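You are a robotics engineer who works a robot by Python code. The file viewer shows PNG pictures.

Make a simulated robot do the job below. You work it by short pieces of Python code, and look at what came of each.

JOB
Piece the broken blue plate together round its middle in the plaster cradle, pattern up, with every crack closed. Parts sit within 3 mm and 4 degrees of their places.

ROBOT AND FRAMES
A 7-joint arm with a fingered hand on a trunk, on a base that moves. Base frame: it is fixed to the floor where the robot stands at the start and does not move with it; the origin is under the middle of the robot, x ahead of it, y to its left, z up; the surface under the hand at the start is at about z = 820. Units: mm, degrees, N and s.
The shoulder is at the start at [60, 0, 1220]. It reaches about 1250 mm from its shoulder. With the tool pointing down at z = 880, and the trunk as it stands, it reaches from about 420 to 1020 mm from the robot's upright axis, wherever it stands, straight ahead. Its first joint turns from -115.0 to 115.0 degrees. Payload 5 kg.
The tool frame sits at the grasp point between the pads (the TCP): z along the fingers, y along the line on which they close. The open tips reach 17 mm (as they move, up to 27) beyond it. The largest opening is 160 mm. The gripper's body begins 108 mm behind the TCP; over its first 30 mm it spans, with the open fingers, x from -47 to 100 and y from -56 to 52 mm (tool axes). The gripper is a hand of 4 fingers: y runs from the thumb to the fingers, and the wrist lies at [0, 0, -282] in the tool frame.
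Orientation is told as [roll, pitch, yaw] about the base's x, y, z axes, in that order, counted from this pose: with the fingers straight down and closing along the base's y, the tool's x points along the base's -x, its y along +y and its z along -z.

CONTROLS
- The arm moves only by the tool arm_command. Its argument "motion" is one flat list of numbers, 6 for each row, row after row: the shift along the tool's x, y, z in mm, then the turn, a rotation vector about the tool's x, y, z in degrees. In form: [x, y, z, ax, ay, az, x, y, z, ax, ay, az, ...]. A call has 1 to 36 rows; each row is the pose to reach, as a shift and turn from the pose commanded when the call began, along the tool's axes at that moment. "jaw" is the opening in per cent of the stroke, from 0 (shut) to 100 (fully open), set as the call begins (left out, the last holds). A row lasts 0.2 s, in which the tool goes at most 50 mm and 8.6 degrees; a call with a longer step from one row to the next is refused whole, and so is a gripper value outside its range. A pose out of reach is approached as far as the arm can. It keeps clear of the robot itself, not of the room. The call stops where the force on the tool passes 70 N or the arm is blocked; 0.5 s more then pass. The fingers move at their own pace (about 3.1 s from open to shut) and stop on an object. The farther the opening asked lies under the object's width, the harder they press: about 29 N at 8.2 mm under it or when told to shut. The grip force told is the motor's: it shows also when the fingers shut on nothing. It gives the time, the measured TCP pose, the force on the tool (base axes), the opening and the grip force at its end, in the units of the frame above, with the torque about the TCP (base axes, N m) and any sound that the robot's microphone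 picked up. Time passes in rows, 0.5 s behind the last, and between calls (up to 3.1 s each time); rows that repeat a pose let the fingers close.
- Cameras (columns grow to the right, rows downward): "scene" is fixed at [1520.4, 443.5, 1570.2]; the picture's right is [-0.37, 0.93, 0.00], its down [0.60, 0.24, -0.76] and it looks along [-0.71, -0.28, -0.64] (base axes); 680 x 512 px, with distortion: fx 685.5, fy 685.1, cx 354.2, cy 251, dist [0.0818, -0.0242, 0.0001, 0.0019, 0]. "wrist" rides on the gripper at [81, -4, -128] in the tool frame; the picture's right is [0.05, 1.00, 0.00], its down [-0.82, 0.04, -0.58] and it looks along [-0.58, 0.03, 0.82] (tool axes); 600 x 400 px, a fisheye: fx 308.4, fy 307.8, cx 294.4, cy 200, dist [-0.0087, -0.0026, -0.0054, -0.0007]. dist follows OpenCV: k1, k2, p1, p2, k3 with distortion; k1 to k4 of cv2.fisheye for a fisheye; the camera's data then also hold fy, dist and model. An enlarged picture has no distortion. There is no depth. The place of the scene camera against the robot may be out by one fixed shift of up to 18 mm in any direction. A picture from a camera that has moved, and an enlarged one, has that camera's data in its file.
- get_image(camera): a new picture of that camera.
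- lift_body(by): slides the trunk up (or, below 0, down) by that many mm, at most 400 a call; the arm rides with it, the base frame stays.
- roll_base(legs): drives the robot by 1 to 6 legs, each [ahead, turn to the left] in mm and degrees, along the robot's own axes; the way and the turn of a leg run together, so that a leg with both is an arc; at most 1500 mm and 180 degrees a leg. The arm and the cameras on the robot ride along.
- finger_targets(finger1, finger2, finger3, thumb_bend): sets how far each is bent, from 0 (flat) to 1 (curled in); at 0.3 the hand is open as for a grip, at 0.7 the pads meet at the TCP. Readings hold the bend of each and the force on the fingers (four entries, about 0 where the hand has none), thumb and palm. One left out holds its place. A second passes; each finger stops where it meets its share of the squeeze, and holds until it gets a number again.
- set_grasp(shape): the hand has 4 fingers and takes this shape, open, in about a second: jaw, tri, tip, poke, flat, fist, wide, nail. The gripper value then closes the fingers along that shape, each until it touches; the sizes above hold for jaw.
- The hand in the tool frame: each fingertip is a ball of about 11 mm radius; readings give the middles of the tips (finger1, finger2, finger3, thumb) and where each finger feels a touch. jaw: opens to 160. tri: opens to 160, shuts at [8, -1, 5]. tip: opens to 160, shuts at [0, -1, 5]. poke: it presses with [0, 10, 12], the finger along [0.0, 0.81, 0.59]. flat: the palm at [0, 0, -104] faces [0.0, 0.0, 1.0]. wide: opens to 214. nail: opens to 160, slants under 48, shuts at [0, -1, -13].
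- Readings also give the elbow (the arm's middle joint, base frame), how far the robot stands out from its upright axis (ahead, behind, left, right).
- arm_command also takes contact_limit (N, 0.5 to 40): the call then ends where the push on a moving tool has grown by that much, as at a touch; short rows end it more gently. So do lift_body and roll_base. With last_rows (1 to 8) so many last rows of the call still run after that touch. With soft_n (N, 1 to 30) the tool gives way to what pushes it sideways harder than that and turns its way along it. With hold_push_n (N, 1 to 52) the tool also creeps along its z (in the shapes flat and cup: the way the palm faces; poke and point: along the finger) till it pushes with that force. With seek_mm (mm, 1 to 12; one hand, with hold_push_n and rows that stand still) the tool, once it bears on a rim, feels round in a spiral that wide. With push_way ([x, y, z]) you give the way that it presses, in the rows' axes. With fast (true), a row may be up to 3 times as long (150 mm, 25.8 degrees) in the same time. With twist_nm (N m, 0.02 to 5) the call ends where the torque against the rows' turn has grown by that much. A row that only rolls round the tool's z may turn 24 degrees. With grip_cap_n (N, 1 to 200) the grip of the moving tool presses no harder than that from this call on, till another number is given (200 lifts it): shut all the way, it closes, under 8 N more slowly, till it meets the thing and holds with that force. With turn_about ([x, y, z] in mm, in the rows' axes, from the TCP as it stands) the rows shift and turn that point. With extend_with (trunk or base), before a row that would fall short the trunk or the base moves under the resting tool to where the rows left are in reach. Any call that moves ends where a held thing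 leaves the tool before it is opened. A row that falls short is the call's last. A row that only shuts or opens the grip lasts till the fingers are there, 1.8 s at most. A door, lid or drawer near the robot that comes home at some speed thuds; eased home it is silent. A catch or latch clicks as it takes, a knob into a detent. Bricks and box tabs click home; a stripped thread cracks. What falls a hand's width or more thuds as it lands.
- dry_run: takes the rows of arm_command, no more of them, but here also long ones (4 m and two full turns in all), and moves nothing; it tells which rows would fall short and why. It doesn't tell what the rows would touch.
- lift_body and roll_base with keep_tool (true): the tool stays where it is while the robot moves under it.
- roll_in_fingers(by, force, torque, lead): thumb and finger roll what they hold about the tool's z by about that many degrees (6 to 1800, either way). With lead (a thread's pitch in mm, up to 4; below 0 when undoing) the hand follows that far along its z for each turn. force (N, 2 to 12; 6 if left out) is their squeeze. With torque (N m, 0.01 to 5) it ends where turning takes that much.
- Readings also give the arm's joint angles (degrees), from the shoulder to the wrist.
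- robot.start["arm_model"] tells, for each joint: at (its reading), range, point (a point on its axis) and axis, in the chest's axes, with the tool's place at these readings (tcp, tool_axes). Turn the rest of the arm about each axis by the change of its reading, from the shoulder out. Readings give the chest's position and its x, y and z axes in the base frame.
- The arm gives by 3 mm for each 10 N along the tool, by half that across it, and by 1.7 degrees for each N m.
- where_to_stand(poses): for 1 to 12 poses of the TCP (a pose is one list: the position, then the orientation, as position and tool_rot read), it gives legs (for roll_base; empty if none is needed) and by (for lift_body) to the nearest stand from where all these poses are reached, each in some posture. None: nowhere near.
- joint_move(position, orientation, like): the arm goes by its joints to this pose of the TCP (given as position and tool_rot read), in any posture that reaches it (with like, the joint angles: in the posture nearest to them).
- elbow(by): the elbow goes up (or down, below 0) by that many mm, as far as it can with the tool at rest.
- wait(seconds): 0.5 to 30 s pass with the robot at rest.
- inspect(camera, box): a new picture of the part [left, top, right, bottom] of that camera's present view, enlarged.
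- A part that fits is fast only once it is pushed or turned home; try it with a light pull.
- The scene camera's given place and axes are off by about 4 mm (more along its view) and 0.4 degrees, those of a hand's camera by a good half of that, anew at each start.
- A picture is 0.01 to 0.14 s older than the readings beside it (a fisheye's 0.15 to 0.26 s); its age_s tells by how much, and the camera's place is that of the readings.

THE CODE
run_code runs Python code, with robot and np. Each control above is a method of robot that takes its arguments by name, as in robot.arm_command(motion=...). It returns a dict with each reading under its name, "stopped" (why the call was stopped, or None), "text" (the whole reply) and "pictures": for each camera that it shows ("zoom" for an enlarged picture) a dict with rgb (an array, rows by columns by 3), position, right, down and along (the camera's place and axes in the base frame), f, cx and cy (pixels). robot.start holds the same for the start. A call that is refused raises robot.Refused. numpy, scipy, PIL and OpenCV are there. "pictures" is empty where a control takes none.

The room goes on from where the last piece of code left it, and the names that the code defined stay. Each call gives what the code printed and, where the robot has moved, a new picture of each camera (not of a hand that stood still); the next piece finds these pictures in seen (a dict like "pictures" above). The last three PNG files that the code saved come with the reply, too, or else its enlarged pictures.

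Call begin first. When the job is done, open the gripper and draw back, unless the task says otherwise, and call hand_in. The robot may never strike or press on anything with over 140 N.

Request:
begin()

```text
The code runs in /workdir/runs/start0.
time: 0.0
position: [679.3, 283.5, 1074.7]
tool_rot: [-0.2, 0.0, 0.0]
contact_force: [0.2, 0.2, -0.3]
ft_torque: [0.0, -0.02, 0.0]
gripper_width: 160.1
grip_force: 0.0
shape: jaw
bend: [0.3, 0.3, 0.3, 0.3]
finger forces: [0.1, 0.0, 0.0, 0.0, 0.1, 0.0]
fingertips: [[30.3, 89.8, 6.6], [-0.9, 89.6, 6.7], [-29.5, 89.7, 7.0], [0.3, -91.5, 4.0]]
joint angles: [-17.3, 32.6, 9.8, 98.2, -7.0, 49.7, -59.8]
elbow: [350.1, 98.6, 1617.6]
trunk travel left (down, up): [-575.0, 415.0]
robot x, y, heading: [1.2, -0.4, 0.2]
stands out: [748.0, 310.0, 386.0, 350.0]
chest position: [0.3, 0.0, 1224.0]
chest axes: [[1.0, 0.0, -0.0001], [0.0, 1.0, -0.0001], [0.0001, 0.0001, 1.0]]
at 0 s; pictures: scene, wrist
```

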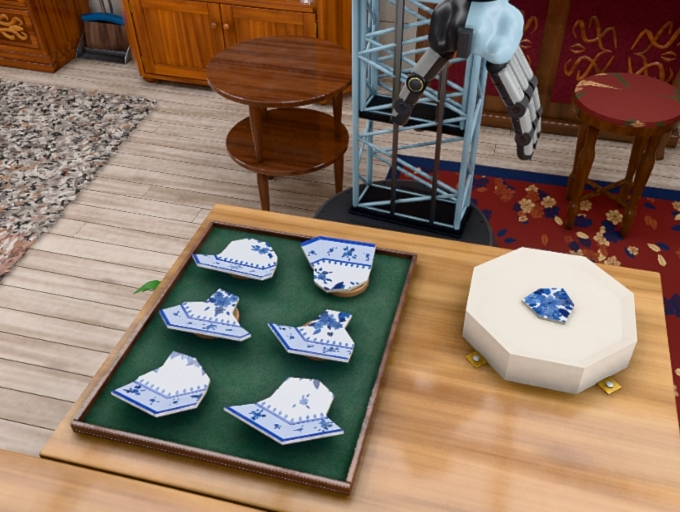

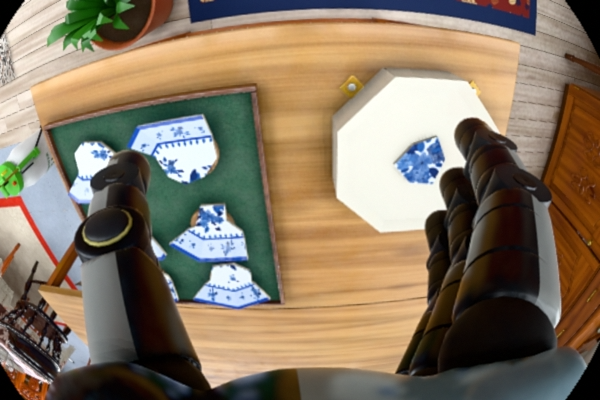

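```python
import json, time
s=robot.start
print(s.keys())
for k,v in s.items():
    if k not in('pictures','text'): print(k,v)
for c,p in s['pictures'].items():
    print(c,{k:v for k,v in p.items() if k!='rgb'})
r1=robot.inspect(camera='scene',box=[90,210,430,465])
r2=robot.inspect(camera='scene',box=[450,230,660,400])
for r in (r1,r2):
    print({k:(v if k!='rgb' else v.shape) for k,v in r['pictures']['zoom'].items()})
print(r1['text'])
```

```text
dict_keys(['stopped', 'text', 'time', 'position', 'tool_rot', 'contact_force', 'ft_torque', 'gripper_width', 'grip_force', 'shape', 'bend', 'finger forces', 'fingertips', 'joint angles', 'elbow', 'trunk travel left (down, up)', 'robot x, y, heading', 'stands out', 'chest position', 'chest axes', 'pictures', 'arm_model'])
stopped None
time 0.0
position [679.3, 283.5, 1074.7]
tool_rot [-0.2, 0.0, 0.0]
contact_force [0.2, 0.2, -0.3]
ft_torque [0.0, -0.02, 0.0]
gripper_width 160.1
grip_force 0.0
shape jaw
bend [0.3, 0.3, 0.3, 0.3]
finger forces [0.1, 0.0, 0.0, 0.0, 0.1, 0.0]
fingertips [[30.3, 89.8, 6.6], [-0.9, 89.6, 6.7], [-29.5, 89.7, 7.0], [0.3, -91.5, 4.0]]
joint angles [-17.3, 32.6, 9.8, 98.2, -7.0, 49.7, -59.8]
elbow [350.1, 98.6, 1617.6]
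trunk travel left (down, up) [-575.0, 415.0]
robot x, y, heading [1.2, -0.4, 0.2]
stands out [748.0, 310.0, 386.0, 350.0]
chest position [0.3, 0.0, 1224.0]
chest axes [[1.0, 0.0, -0.0001], [0.0, 1.0, -0.0001], [0.0001, 0.0001, 1.0]]
arm_model {'at': [-17.34, 32.63, 9.82, 98.24, -7.03, 49.7, -59.81], 'range': [[-112.0, 112.0], [-18.0, 155.0], [-147.0, 147.0], [2.0, 147.0], [-164.0, 164.0], [-115.0, 115.0], [-172.0, 172.0]], 'point': [[59.9, -0.1, -103.9], [59.9, -0.2, -3.9], [137.0, 23.9, 122.2], [348.8, 97.7, 393.6], [472.7, 163.6, 331.0], [679.5, 283.6, 128.5], [679.6, 283.5, 58.5]], 'axis': [[0.0001, 0.0001, -1.0], [-0.298, 0.9546, 0.0001], [0.5146, 0.1606, 0.8422], [-0.4308, 0.8978, 0.092], [0.66, 0.383, -0.6464], [-0.5029, 0.8643, -0.0014], [0.0011, -0.001, -1.0]], 'slides': [False, False, False, False, False, False, False], 'tcp': [679.8, 283.3, -153.3], 'tool_axes': [[-1.0, -0.0001, -0.0011], [-0.0001, 1.0, -0.001], [0.0011, -0.001, -1.0]]}
scene {'position': array([1520.4,  443.5, 1570.2]), 'right': array([-0.3653,  0.9309,  0.    ]), 'down': array([ 0.6001,  0.2354, -0.7645]), 'along': array([-0.7117, -0.2792, -0.6446]), 'f': 685.5, 'cx': 354.2, 'cy': 251.0, 'fy': 685.1, 'dist': array([ 0.0818, -0.0242,  0.0001,  0.0019,  0.    ]), 'model': 'radial', 'age_s': 0.137}
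wrist {'position': array([ 597.9,  279. , 1203.2]), 'right': array([-0.0517,  0.9987, -0.0011]), 'down': array([0.8151, 0.0428, 0.5777]), 'along': array([ 0.577 ,  0.029 , -0.8163]), 'f': 308.4, 'cx': 294.4, 'cy': 200.0, 'fy': 307.8, 'dist': array([-0.0087, -0.0026, -0.0054, -0.0007]), 'model': 'fisheye', 'age_s': 0.258}
{'position': array([1520.4,  443.5, 1570.2]), 'right': array([-0.3653,  0.9309,  0.    ]), 'down': array([ 0.6001,  0.2354, -0.7645]), 'along': array([-0.7117, -0.2792, -0.6446]), 'f': 1381.9, 'cx': 527.5, 'cy': 83.8, 'age_s': 0.137, 'rgb': (513, 680, 3)}
{'position': array([1520.4,  443.5, 1570.2]), 'right': array([-0.3653,  0.9309,  0.    ]), 'down': array([ 0.6001,  0.2354, -0.7645]), 'along': array([-0.7117, -0.2792, -0.6446]), 'f': 2080.3, 'cx': -260.6, 'cy': 63.4, 'age_s': 0.137, 'rgb': (513, 680, 3)}
2.02 times; it has an f, cx and cy of its own
at 0 s; pictures: 002_zoom.png, 003_zoom.png
```

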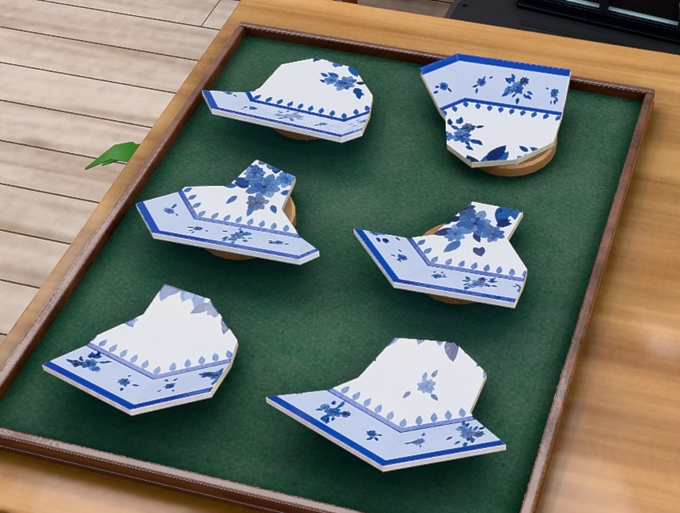

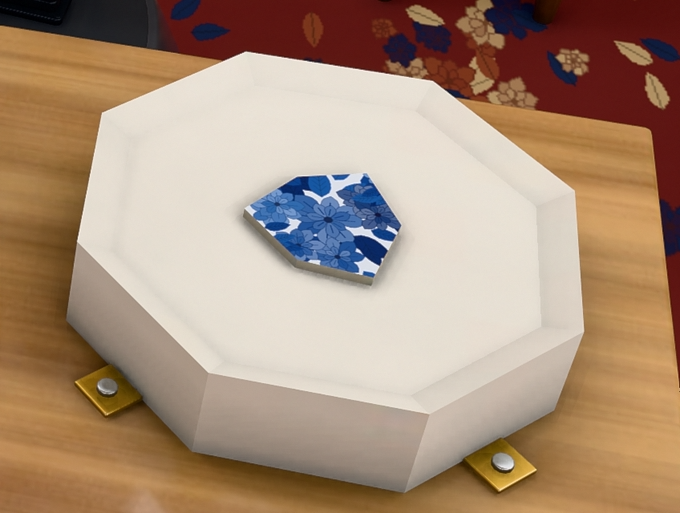

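```python
from PIL import Image
import cv2, pickle, os
print(os.getcwd())
Z={}
boxes={'A':[180,220,293,305],'B':[285,220,398,305],'C':[150,272,263,357],'D':[255,292,368,377],'E':[103,340,216,425],'F':[218,362,351,462],'M':[495,262,608,347]}
for k,b in boxes.items():
    r=robot.inspect(camera='scene',box=b)
    Z[k]=r['pictures']['zoom']
    print(k,r['text'].split('\n')[0],Z[k]['rgb'].shape)
def tile(ims,cols):
    h=max(i.shape[0] for i in ims); w=max(i.shape[1] for i in ims)
    rows=(len(ims)+cols-1)//cols
    o=np.zeros((h*rows,w*cols,3),np.uint8)
    for n,i in enumerate(ims):
        o[(n//cols)*h:(n//cols)*h+i.shape[0],(n%cols)*w:(n%cols)*w+i.shape[1]]=i
    return o
Image.fromarray(tile([Z[k]['rgb'] for k in 'ABCD'],2)).save('t1.png')
Image.fromarray(tile([Z[k]['rgb'] for k in 'EFM'],2)).save('t2.png')
```

```text
/workdir/runs/start0
A 6.04 times; it has an f, cx and cy of its own (513, 680, 3)
B 6.02 times; it has an f, cx and cy of its own (513, 680, 3)
C 6.05 times; it has an f, cx and cy of its own (513, 680, 3)
D 6.02 times; it has an f, cx and cy of its own (513, 680, 3)
E 6.06 times; it has an f, cx and cy of its own (513, 680, 3)
F 5.13 times; it has an f, cx and cy of its own (513, 680, 3)
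M 6.06 times; it has an f, cx and cy of its own (513, 680, 3)
at 0 s; pictures: t1.png, t2.png
```

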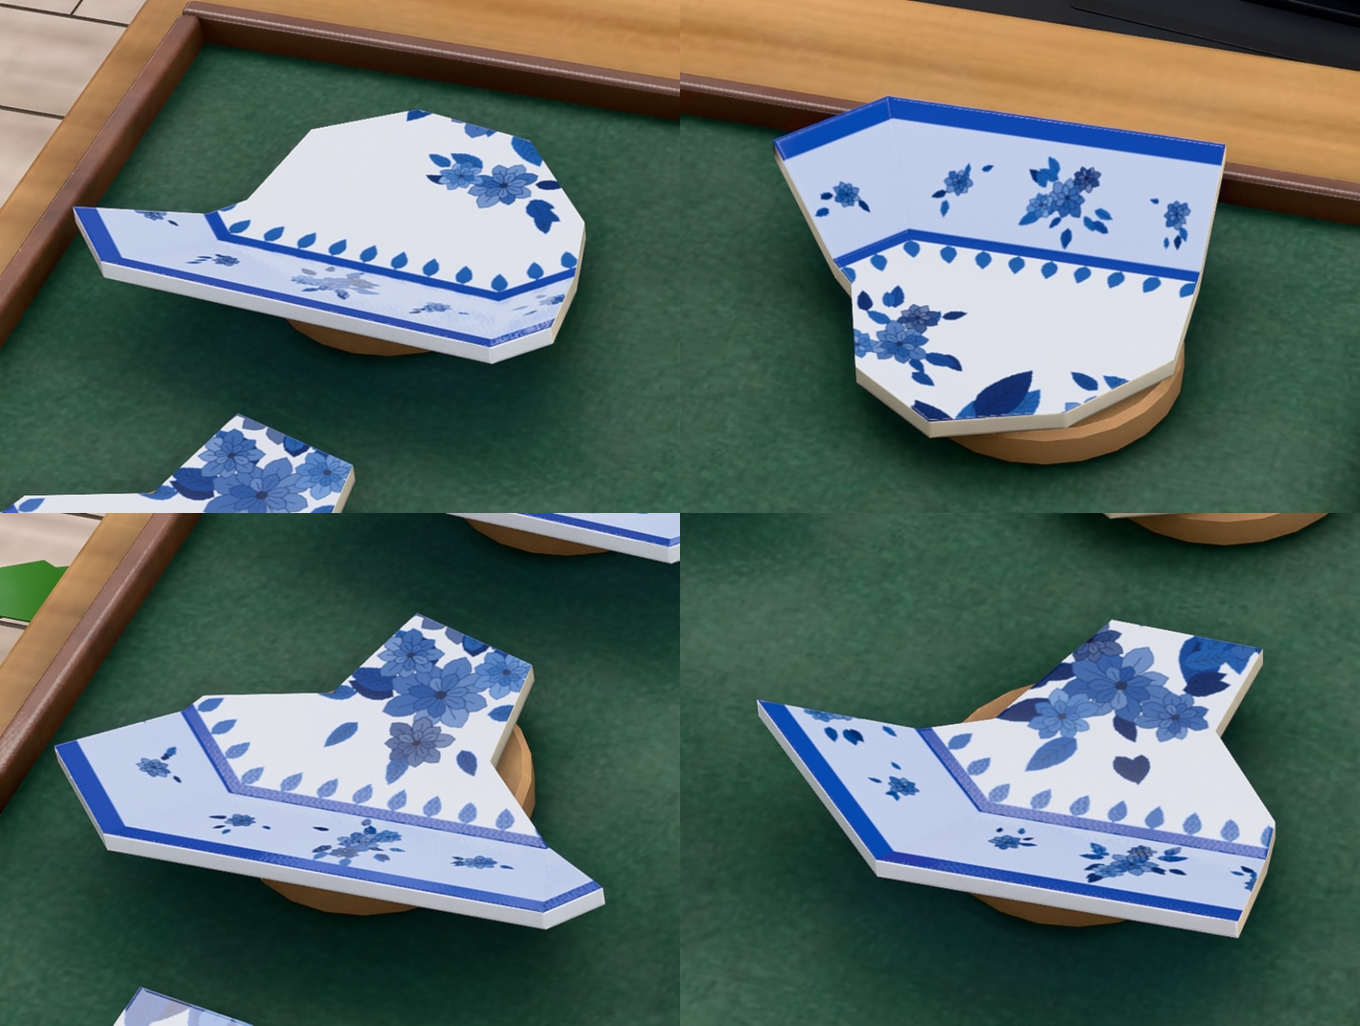

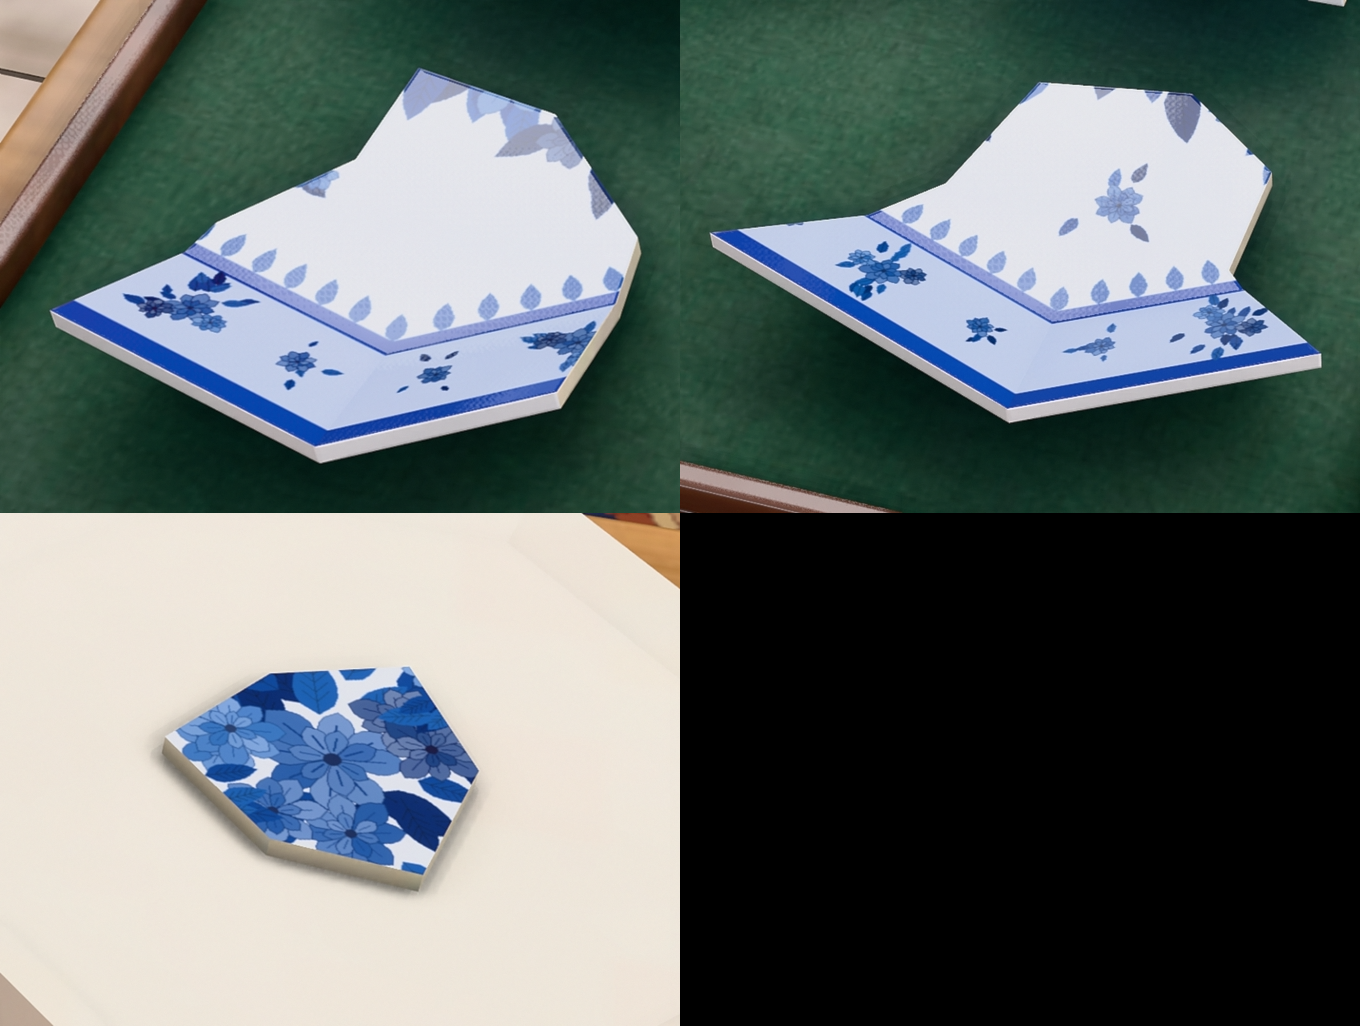

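```python
lib=r'''
import numpy as np, cv2, pickle
from PIL import Image
from scipy.spatial.transform import Rotation as Rot
from scipy.optimize import least_squares
np.set_printoptions(precision=2,suppress=True,linewidth=160)
R0=np.diag([-1.,1.,-1.])
def rpy2R(rpy): return Rot.from_euler('xyz',rpy,degrees=True).as_matrix()@R0
def R2rpy(R): return Rot.from_matrix(R@R0.T).as_euler('xyz',degrees=True)
def camR(p):
    M=np.stack([p['right'],p['down'],p['along']],1).astype(float)
    u,_,vt=np.linalg.svd(M); return u@vt
def proj(p,X):
    X=np.atleast_2d(np.asarray(X,float)); c=(X-p['position'])@camR(p)
    m=p.get('model'); f=p['f']; fy=p.get('fy',f)
    if m=='fisheye':
        r=np.hypot(c[:,0],c[:,1]); th=np.arctan2(r,c[:,2]); k=p['dist']
        td=th*(1+k[0]*th**2+k[1]*th**4+k[2]*th**6+k[3]*th**8); s=td/np.maximum(r,1e-9)
        x,y=c[:,0]*s,c[:,1]*s
    else:
        x,y=c[:,0]/c[:,2],c[:,1]/c[:,2]
        if m=='radial':
            k1,k2,p1,p2,k3=p['dist']; r2=x*x+y*y; g=1+k1*r2+k2*r2**2+k3*r2**3
            x,y=x*g+2*p1*x*y+p2*(r2+2*x*x), y*g+p1*(r2+2*y*y)+2*p2*x*y
    return np.stack([f*x+p['cx'],fy*y+p['cy']],1)
def rays(p,uv):
    uv=np.atleast_2d(np.asarray(uv,float)); m=p.get('model'); f=p['f']; fy=p.get('fy',f)
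    x=(uv[:,0]-p['cx'])/f; y=(uv[:,1]-p['cy'])/fy
    if m=='fisheye':
        td=np.hypot(x,y); th=td.copy(); k=p['dist']
        for _ in range(20): th=td/(1+k[0]*th**2+k[1]*th**4+k[2]*th**6+k[3]*th**8)
        s=np.sin(th)/np.maximum(td,1e-9); d=np.stack([x*s,y*s,np.cos(th)],1)
    else:
        if m=='radial':
            u=cv2.undistortPoints(np.stack([x,y],1)[:,None],np.eye(3),np.array(p['dist']))[:,0]; x,y=u[:,0],u[:,1]
        d=np.stack([x,y,np.ones_like(x)],1); d/=np.linalg.norm(d,axis=1)[:,None]
    return d@camR(p).T
def onz(p,uv,z):
    d=rays(p,uv); t=(np.asarray(z)-p['position'][2])/d[:,2]
    return p['position']+d*t[:,None]
def tri(obs):
    A=np.zeros((3,3)); b=np.zeros(3); L=[]
    for p,uv in obs:
        d=rays(p,uv)[0]; P=np.eye(3)-np.outer(d,d); A+=P; b+=P@p['position']; L.append((P,p['position']))
    X=np.linalg.solve(A,b); return X,np.array([np.linalg.norm(P@(X-o)) for P,o in L])
def tile(ims,cols):
    h=max(i.shape[0] for i in ims); w=max(i.shape[1] for i in ims)
    rows=(len(ims)+cols-1)//cols
    o=np.zeros((h*rows,w*cols,3),np.uint8)
    for n,i in enumerate(ims):
        o[(n//cols)*h:(n//cols)*h+i.shape[0],(n%cols)*w:(n%cols)*w+i.shape[1]]=i
    return o
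def save(im,n): Image.fromarray(np.ascontiguousarray(im)).save(n)
'''
open('lib.py','w').write(lib); exec(lib)
S0=robot.start['pictures']['scene']; W0=robot.start['pictures']['wrist']
print('centre',tri([(S0,[549,304]),(W0,[421,161])]))
print('bolt',tri([(S0,[476,357]),(W0,[353,87])]))
print('traycorner near',tri([(S0,[417,255]),(W0,[257,85])]))
print('traycorner far',tri([(S0,[351,487]),(W0,[283,303])]))
print('B corner',tri([(S0,[375.5,244]),(W0,[204,114])]))
for k in Z: print(k,onz(Z[k],[[340,256]],860))
print(onz(S0,[[215,204],[658,271],[40,455],[210,221],[72,424]],820))
```

```text
centre (array([760.53, 446.06, 875.78]), array([1.58, 1.58]))
bolt (array([724.11, 368.3 , 689.55]), array([16.47, 16.47]))
traycorner near (array([689.27, 233.32, 842.62]), array([5.68, 5.68]))
traycorner far (array([1111.62,  280.62,  837.44]), array([1.67, 1.67]))
B corner (array([718.41, 172.11, 868.1 ]), array([6.77, 6.77]))
A [[829.75 -26.18 860.  ]]
B [[769.61 127.44 860.  ]]
C [[946.38 -10.57 860.  ]]
D [[927.06 146.36 860.  ]]
E [[1075.65   -2.98  860.  ]]
F [[1059.01  168.56  860.  ]]
M [[744.17 447.71 860.  ]]
[[ 660.72 -169.4   820.  ]
 [ 559.7   593.31  820.  ]
 [1198.67 -100.58  820.  ]
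 [ 708.8  -151.6   820.  ]
 [1147.97  -94.34  820.  ]]
at 0 s; pictures: none, as the robot has not moved
```

```python
lib2=r'''
last=dict(robot.start)
def upd(r):
    for k,v in r.items():
        if k!='pictures': last[k]=v
    return r
def pose(): return np.array(last['position'],float), rpy2R(last['tool_rot'])
def rows_to(P,R,step=40,rstep=7.5,frm=None,minrows=1):
    p0,Rc=frm if frm is not None else pose()
    d=Rc.T@(np.asarray(P,float)-p0); rv=Rot.from_matrix(Rc.T@R).as_rotvec(degrees=True)
    n=max(minrows,int(np.ceil(np.linalg.norm(d)/step)),int(np.ceil(np.linalg.norm(rv)/rstep)))
    return [list(d*(i+1)/n)+list(rv*(i+1)/n) for i in range(n)]
def flat(rows): return [float(x) for r in rows for x in r]
def brief(r,tag=''):
    print(tag,'pos',r['position'],'rot',r['tool_rot'],'F',r['contact_force'],'w',r['gripper_width'],'gf',r['grip_force'],'ff',r['finger forces'],'STOP' if r['stopped'] else '',r['stopped'] or '')
def goto(P,R,step=40,rstep=7.5,hold=1,quiet=False,**kw):
    while True:
        rows=rows_to(P,R,step,rstep)
        if len(rows)+hold<=36:
            r=upd(robot.arm_command(motion=flat(rows+[rows[-1]]*hold),**kw)); break
        r=upd(robot.arm_command(motion=flat(rows[:30]),**kw))
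        if r['stopped']: break
    if not quiet or r['stopped']: brief(r)
    return r
def dry(P,R):
    return robot.dry_run(motion=flat(rows_to(P,R,60,12)))['text']
CAMP=np.array([81.,-4,-128]); CAMA=np.array([-0.577,0.03,0.816])
def lookpose(T,dist,rpy):
    R=rpy2R(rpy); C=np.asarray(T,float)-R@CAMA*dist
    return C-R@CAMP,R
def zoomat(cam,T,rad,p=None):
    if p is None: p=robot.get_image(camera=cam)['pictures'][cam]
    T=np.asarray(T,float); Rc=camR(p)
    uv=proj(p,[T,T+Rc[:,0]*rad]); h=np.linalg.norm(uv[1]-uv[0]); H,W=p['rgb'].shape[:2]
    w=h*W/H; c=uv[0]
    b=[int(max(0,c[0]-w)),int(max(0,c[1]-h)),int(min(W,c[0]+w)),int(min(H,c[1]+h))]
    z=robot.inspect(camera=cam,box=b)['pictures']['zoom']
    z['tcp']=pose(); z['cam']=cam
    return z
'''
open('lib2.py','w').write(lib2); exec(lib2)
Mc=np.array([760,446,872.])
P,R=lookpose(Mc,300,[0,30,0]); print(P); print(dry(P,R))
r=goto(P,R)
print(r['text'])
print({k:v for k,v in r['pictures']['wrist'].items() if k!='rgb'})
```

```text
[ 738.64  441.   1019.2 ]
every row is in reach
fingertips at the last pose, as now bent (base frame): [[710.0, 531.0, 1028.0], [736.0, 531.0, 1013.0], [762.0, 531.0, 998.0], [737.0, 349.0, 1015.0]]
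 pos [737.1, 441.6, 1019.4] rot [0.1, 30.1, -0.1] F [0.2, -0.7, 0.5] w 160.1 gf 0.2 ff [0.0, 0.0, 0.1, 0.1, 0.1, 0.1]  
time: 2.4
position: [737.1, 441.6, 1019.4]
tool_rot: [0.1, 30.1, -0.1]
contact_force: [0.2, -0.7, 0.5]
ft_torque: [0.0, -0.02, 0.01]
gripper_width: 160.1
grip_force: 0.2
shape: jaw
bend: [0.3, 0.3, 0.3, 0.3]
finger forces: [0.0, 0.0, 0.1, 0.1, 0.1, 0.1]
fingertips: [[29.6, 89.4, 6.4], [-0.4, 90.4, 6.3], [-29.7, 89.3, 5.4], [0.3, -91.5, 4.0]]
joint angles: [-24.8, 68.2, 10.3, 40.9, 5.6, 97.3, -59.5]
elbow: [493.2, 205.7, 1365.7]
joints allow a turn about the tool's z of: [250.0, -120.0]
trunk travel left (down, up): [-575.0, 415.0]
robot x, y, heading: [1.2, -0.4, 0.2]
stands out: [944.0, 310.0, 544.0, 350.0]
chest position: [0.5, 0.1, 1224.0]
chest axes: [[1.0, 0.0, -0.0002], [0.0, 1.0, -0.0003], [0.0002, 0.0003, 1.0]]
Traceback (most recent call last):
  File "code4", line 47, in <module>
    print({k:v for k,v in r['pictures']['wrist'].items() if k!='rgb'})
                          ~~~~~~~~~~~~~^^^^^^^^^
KeyError: 'wrist'
at 2 s; pictures: scene, wrist
```

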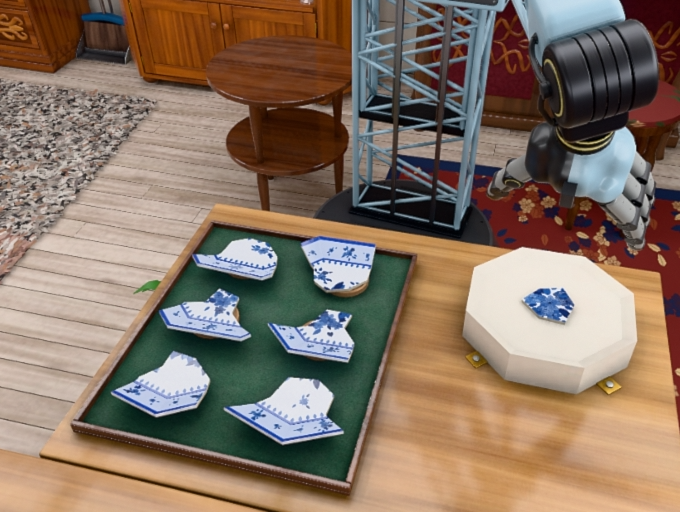

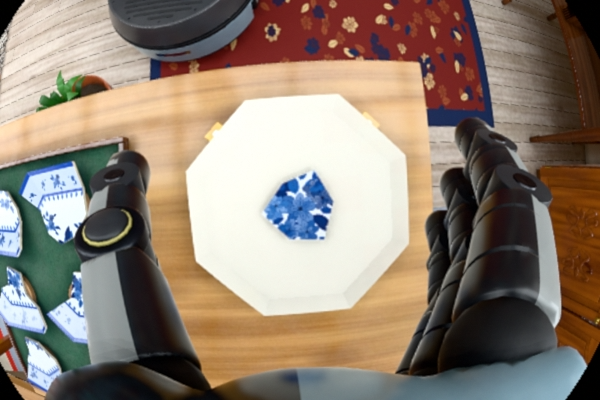

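```python
V={}
V['M0w']=zoomat('wrist',Mc,125); V['M0']=zoomat('wrist',Mc,50)
for k in('M0w','M0'): print({a:v for a,v in V[k].items() if a!='rgb'},V[k]['rgb'].shape)
P,R=lookpose(Mc,300,[0,-5,0]); print(P)
goto(P,R,hold=2)
V['M1w']=zoomat('wrist',Mc,125); V['M1']=zoomat('wrist',Mc,50)
save(tile([V[k]['rgb'] for k in('M0w','M0','M1w','M1')],2),'t1.png')
```

```text
{'position': array([ 730.9,  435.6, 1171.3]), 'right': array([-0.04,  1.  ,  0.03]), 'down': array([1.  , 0.04, 0.09]), 'along': array([ 0.09,  0.03, -1.  ]), 'f': 417.2, 'cx': 299.6, 'cy': 296.1, 'age_s': 0.256, 'tcp': (array([ 737.1,  441.6, 1019.4]), array([[-0.87,  0.  , -0.5 ],
       [ 0.  ,  1.  ,  0.  ],
       [ 0.5 ,  0.  , -0.87]])), 'cam': 'wrist'} (600, 600, 3)
{'position': array([ 730.9,  435.6, 1171.3]), 'right': array([-0.04,  1.  ,  0.03]), 'down': array([1.  , 0.04, 0.09]), 'along': array([ 0.09,  0.03, -1.  ]), 'f': 1171.9, 'cx': 299.3, 'cy': 291.7, 'age_s': 0.256, 'tcp': (array([ 737.1,  441.6, 1019.4]), array([[-0.87,  0.  , -0.5 ],
       [ 0.  ,  1.  ,  0.  ],
       [ 0.5 ,  0.  , -0.87]])), 'cam': 'wrist'} (600, 600, 3)
[658.07 441.   980.33]
 pos [660.5, 440.2, 978.9] rot [0.2, -5.0, 0.3] F [-0.8, -0.3, 0.2] w 160.1 gf 0.1 ff [0.0, 0.0, 0.0, 0.0, 0.0, 0.0]
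at 4 s; pictures: scene, wrist, t1.png
```

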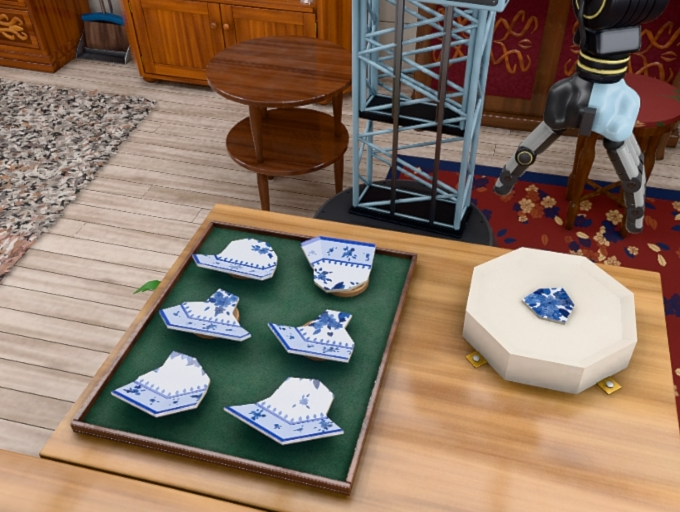

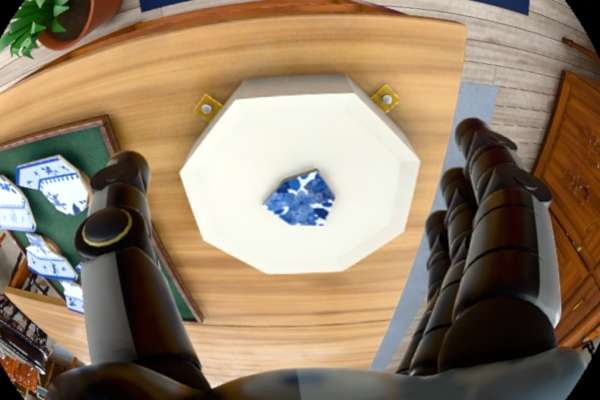

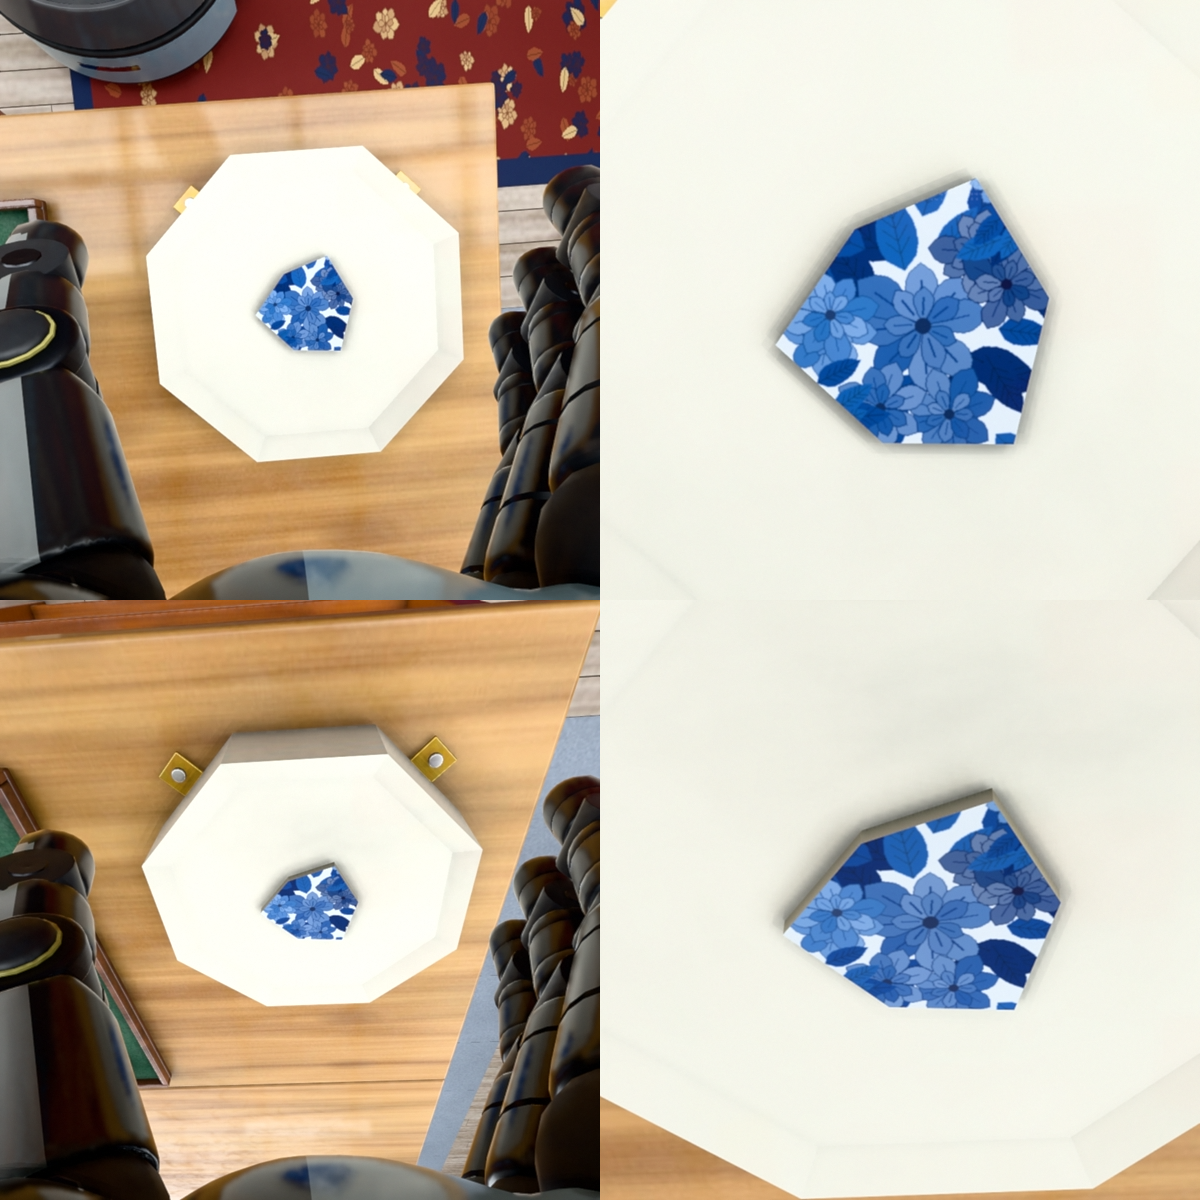

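```python
for n,rpy in ((2,[0,0,70]),(3,[0,0,-80]),(4,[0,0,-170])):
    P,R=lookpose(Mc,300,rpy); print(P,dry(P,R).split('\n')[0])
    if n==3:
        P1,R1=lookpose(Mc,320,[0,0,0]); goto(P1,R1)
    r=goto(P,R,hold=3)
    V[f'M{n}w']=zoomat('wrist',Mc,125); V[f'M{n}']=zoomat('wrist',Mc,50)
    print(r['joint angles'])
save(tile([V[k]['rgb'] for k in('M2w','M3w','M4w','M2','M3','M4')],3),'t1.png')
```

```text
[733.2  357.74 988.8 ] every row is in reach
 pos [732.0, 358.2, 989.0] rot [0.0, 0.1, 69.8] F [-0.5, -0.2, 0.8] w 160.1 gf 0.1 ff [0.0, 0.1, 0.1, 0.1, 0.0, 0.0]  
[-14.9, 47.3, 20.2, 85.7, -19.4, 50.5, -118.4]
[739.08 535.83 988.8 ] every row is in reach
 pos [658.0, 439.5, 1004.2] rot [0.0, -0.1, -0.2] F [0.8, 0.1, 0.1] w 160.1 gf 0.0 ff [0.0, 0.1, 0.0, 0.0, 0.1, 0.0]  
 pos [736.8, 537.4, 991.8] rot [0.2, -0.2, -79.7] F [0.6, -0.2, 0.8] w 160.1 gf 0.1 ff [0.0, 0.1, 0.0, 0.1, 0.0, 0.1]  
[-45.5, 57.4, -14.0, 62.8, 13.1, 61.1, 21.1]
[849.83 466.92 988.8 ] every row is in reach
 pos [848.5, 466.6, 984.8] rot [0.0, -0.4, -170.1] F [0.4, 0.3, -0.1] w 160.1 gf 0.0 ff [0.0, 0.1, 0.1, 0.0, 0.0, 0.1]  
[-41.4, 68.1, -30.5, 45.7, 29.8, 72.1, 99.1]
at 16 s; pictures: scene, wrist, t1.png
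```

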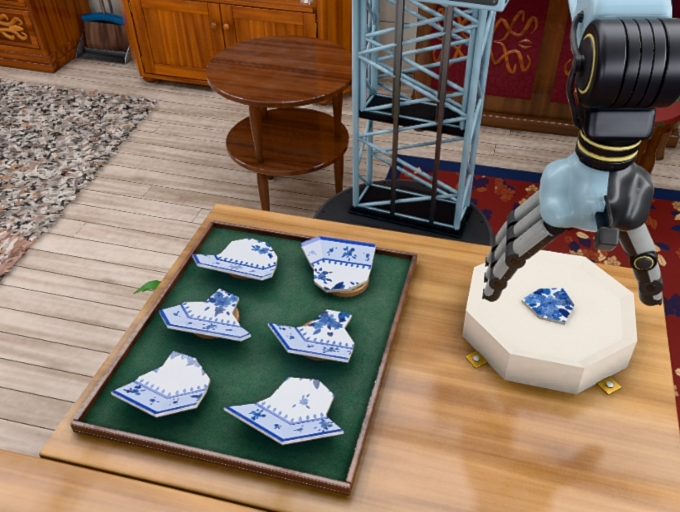

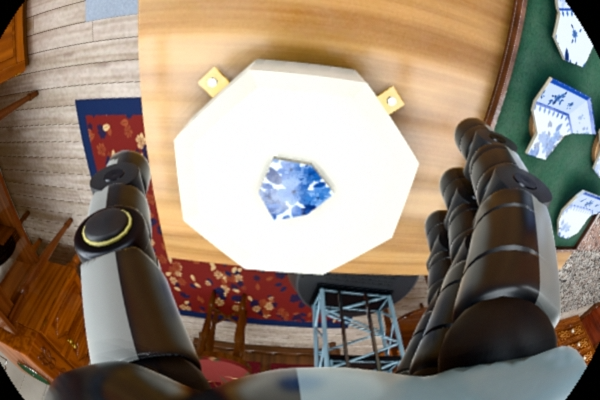

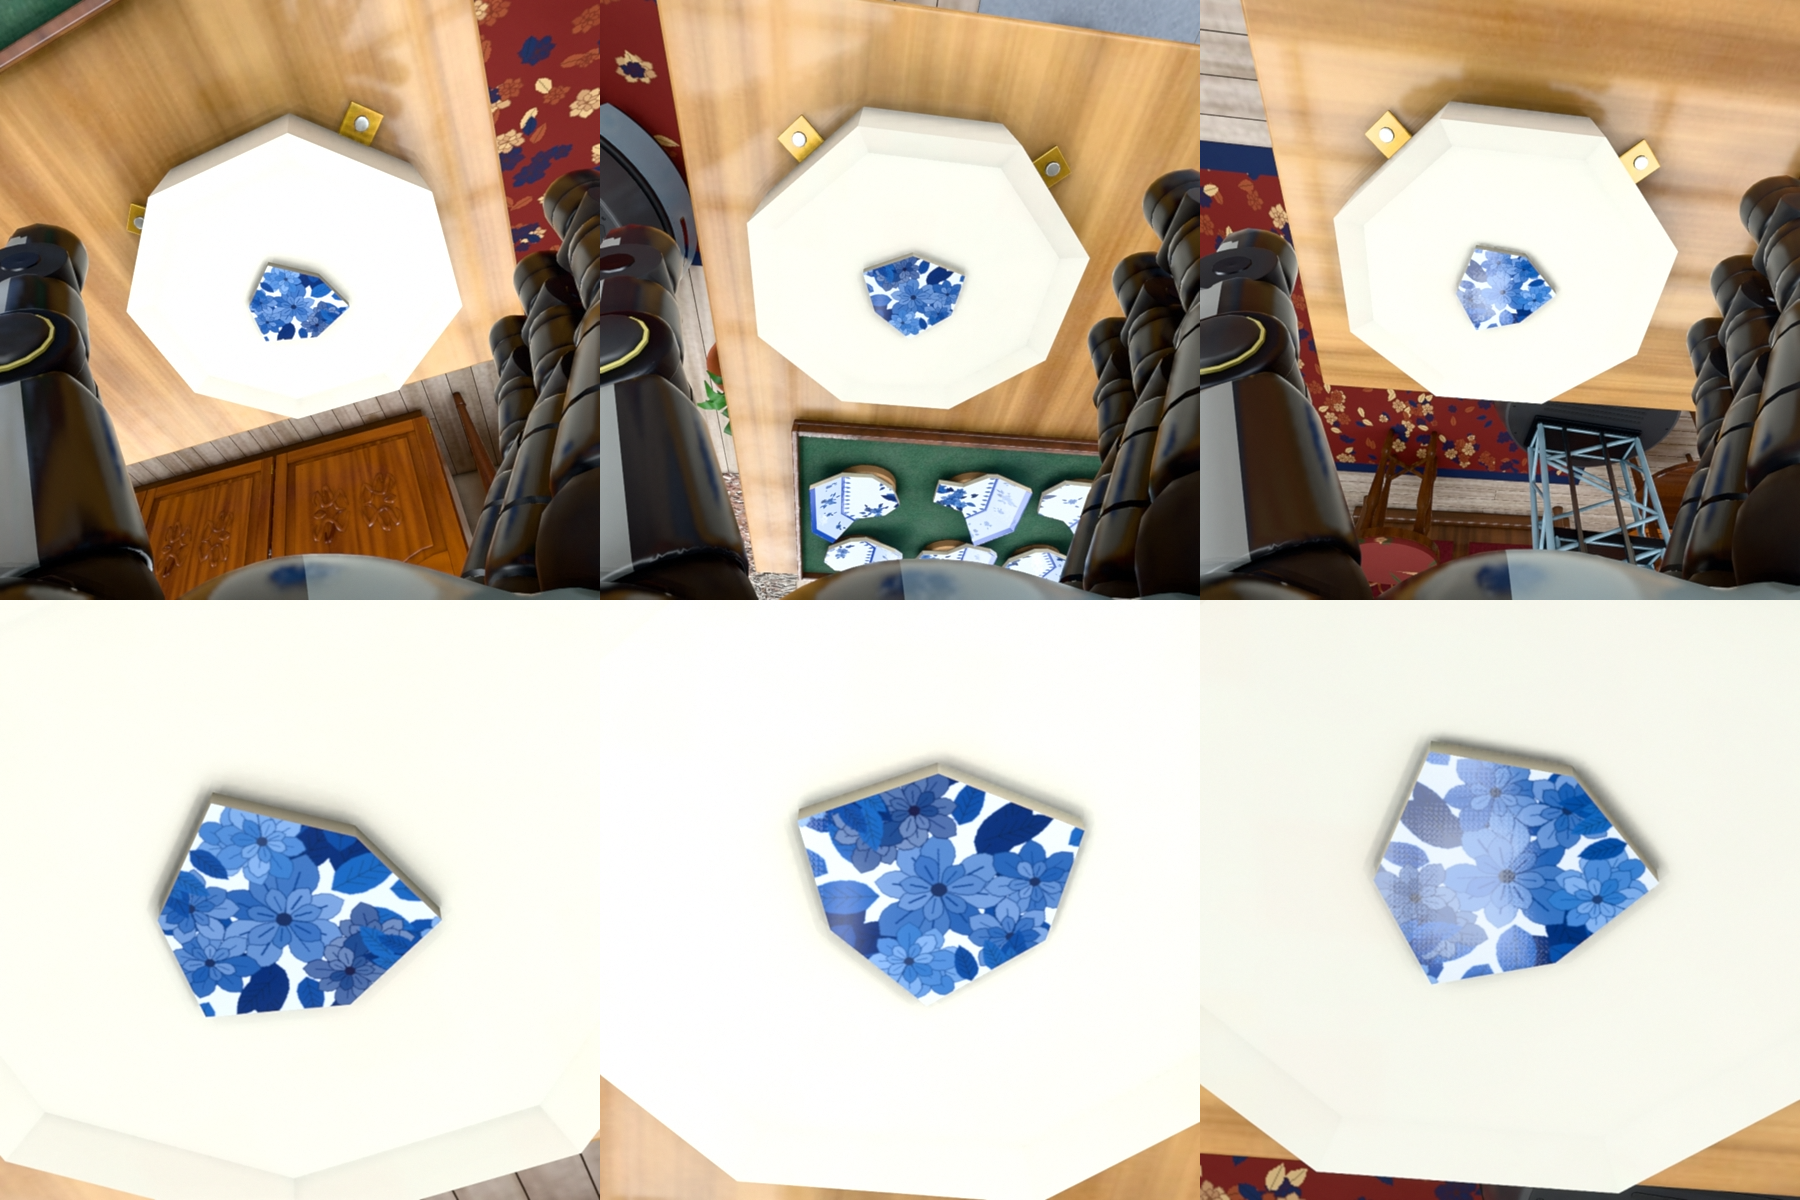

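```python
ctr={'A':[835,-22,862],'B':[765,128,862],'C':[950,-8,862],'D':[932,148,862],'E':[1075,0,862],'F':[1062,170,862]}
ctr={k:np.array(v,float) for k,v in ctr.items()}
P,R=lookpose(Mc,340,[0,0,-90]); goto(P,R)
for k in 'BDFECA':
    for n,rpy in enumerate(([0,0,-90],[0,0,0],[0,-5,70],[0,20,0],[0,25,-150])):
        P,R=lookpose(ctr[k],290,rpy)
        print(k,rpy,P,dry(P,R).split('\n')[0][:150])
print(robot.where_to_stand(poses=[[1100,0,900,0,0,0],[760,450,900,0,0,0]])['text'])
```

```text
pos [756.3, 558.4, 1021.5] rot [0.4, 0.2, -89.9] F [0.3, 0.0, -0.3] w 160.1 gf 0.1 ff [0.0, 0.1, 0.1, 0.1, 0.0, 0.0]  
B [0, 0, -90] [760.3  214.33 970.64] every row is in reach
B [0, 0, 0] [678.67 123.3  970.64] every row is in reach
B [0, -5, 70] [736.76  36.68 962.7 ] every row is in reach
B [0, 20, 0] [721.03 123.3  993.61] every row is in reach
B [0, 25, -150] [790.65 148.23 996.95] every row is in reach
D [0, 0, -90] [927.3  234.33 970.64] every row is in reach
D [0, 0, 0] [845.67 143.3  970.64] every row is in reach
D [0, -5, 70] [903.76  56.68 962.7 ] every row is in reach
D [0, 20, 0] [888.03 143.3  993.61] every row is in reach
D [0, 25, -150] [957.65 168.23 996.95] every row is in reach
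F [0, 0, -90] [1057.3   256.33  970.64] would fall short: row 6, 7, 8 (row 6: the arm is stretched; short by 40.0 mm and 0.0 degrees; no clear posture reaches the last pose from here; it doe
F [0, 0, 0] [975.67 165.3  970.64] every row is in reach
F [0, -5, 70] [1033.76   78.68  962.7 ] every row is in reach
F [0, 20, 0] [1018.03  165.3   993.61] would fall short: row 5, 6, 7, 8 (row 5: the arm is stretched; short by 9.0 mm and 2.0 degrees; no clear posture reaches the last pose from here; it d
F [0, 25, -150] [1087.65  190.23  996.95] every row is in reach
E [0, 0, -90] [1070.3    86.33  970.64] would fall short: row 9, 10 (row 9: the arm is stretched; short by 52.0 mm and 0.0 degrees; no clear posture reaches the last pose from here; it does 
E [0, 0, 0] [988.67  -4.7  970.64] every row is in reach
E [0, -5, 70] [1046.76  -91.32  962.7 ] would fall short: row 14 (row 14: the arm is stretched; short by 35.0 mm and 8.0 degrees; no clear posture reaches the last pose from here; it does wi
E [0, 20, 0] [1031.03   -4.7   993.61] would fall short: row 8, 9, 10, 11 (row 8: the arm is stretched; short by 28.0 mm and 4.0 degrees; no clear posture reaches the last pose from here; i
E [0, 25, -150] [1100.65   20.23  996.95] every row is in reach
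C [0, 0, -90] [945.3   78.33 970.64] every row is in reach
C [0, 0, 0] [863.67 -12.7  970.64] every row is in reach
C [0, -5, 70] [921.76 -99.32 962.7 ] every row is in reach
C [0, 20, 0] [906.03 -12.7  993.61] every row is in reach
C [0, 25, -150] [975.65  12.23 996.95] every row is in reach
A [0, 0, -90] [830.3   64.33 970.64] every row is in reach
A [0, 0, 0] [748.67 -26.7  970.64] every row is in reach
A [0, -5, 70] [ 806.76 -113.32  962.7 ] every row is in reach
A [0, 20, 0] [791.03 -26.7  993.61] every row is in reach
A [0, 25, -150] [860.65  -1.77 996.95] every row is in reach
legs: [[0.0, 26.6], [335.4, 0.0], [0.0, -26.6]]
by: 0.0
at 19 s; pictures: scene, wrist
```

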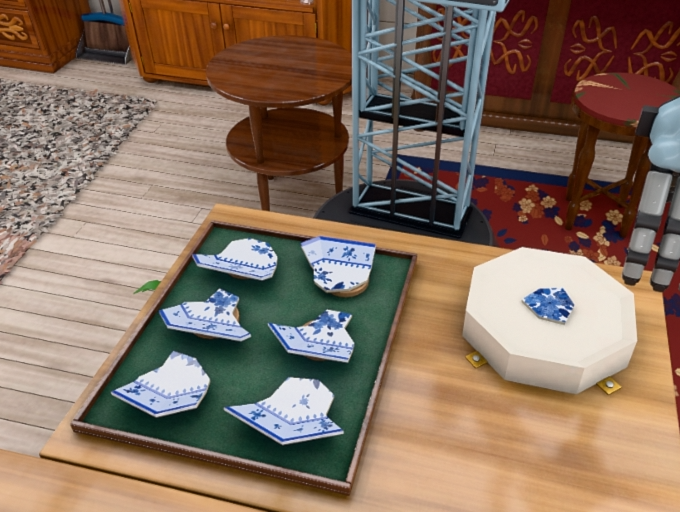

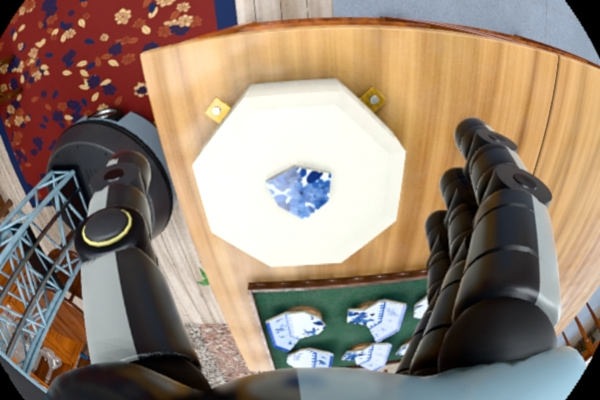

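```python
for k in 'BDCA':
    P,R=lookpose(ctr[k],290,[0,0,-90]); goto(P,R,hold=3,quiet=True); V[k+'2']=zoomat('wrist',ctr[k],80)
for k in 'ACEFDB':
    P,R=lookpose(ctr[k],290,[0,30,-165]); goto(P,R,hold=3); V[k+'0']=zoomat('wrist',ctr[k],80)
P,R=lookpose(ctr['B'],310,[0,0,-80]); goto(P,R,quiet=True)
for k in 'BDFECA':
    P,R=lookpose(ctr[k],290,[0,0,0]); goto(P,R,hold=3,quiet=True); V[k+'1']=zoomat('wrist',ctr[k],80)
save(tile([V[k+'0']['rgb'] for k in 'ABCDEF'],3),'t1.png')
save(tile([V[k+'1']['rgb'] for k in 'ABCDEF'],3),'t2.png')
pickle.dump((V,Z),open('views.pkl','wb'))
```

```text
pos [854.0, -10.7, 998.9] rot [0.2, 30.1, -164.8] F [-0.3, 0.2, 0.3] w 160.1 gf 0.1 ff [0.0, 0.0, 0.0, 0.0, 0.0, 0.1]  
 pos [967.5, 1.7, 995.7] rot [0.2, 30.0, -164.8] F [0.1, 0.0, -0.5] w 160.1 gf 0.0 ff [0.0, 0.0, 0.1, 0.0, 0.1, 0.0]  
 pos [1094.0, 5.9, 1002.4] rot [-0.1, 30.0, -165.4] F [0.1, -0.5, -0.9] w 160.1 gf 0.1 ff [0.0, 0.1, 0.0, 0.0, 0.0, 0.0]  
 pos [1080.9, 182.7, 1003.1] rot [-0.2, 29.9, -164.8] F [0.5, 0.0, -0.2] w 160.1 gf 0.1 ff [0.0, 0.1, 0.0, 0.1, 0.1, 0.0]  
 pos [951.9, 159.2, 995.2] rot [-0.2, 30.0, -165.3] F [-0.7, -0.1, -0.6] w 160.1 gf 0.1 ff [0.1, 0.0, 0.1, 0.0, 0.0, 0.1]  
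 pos [785.0, 134.5, 998.0] rot [0.4, 30.0, -164.7] F [0.1, -0.2, -0.8] w 160.1 gf 0.0 ff [0.0, 0.0, 0.0, 0.0, 0.1, 0.1]
at 53 s; pictures: scene, wrist, t1.png, t2.png
```

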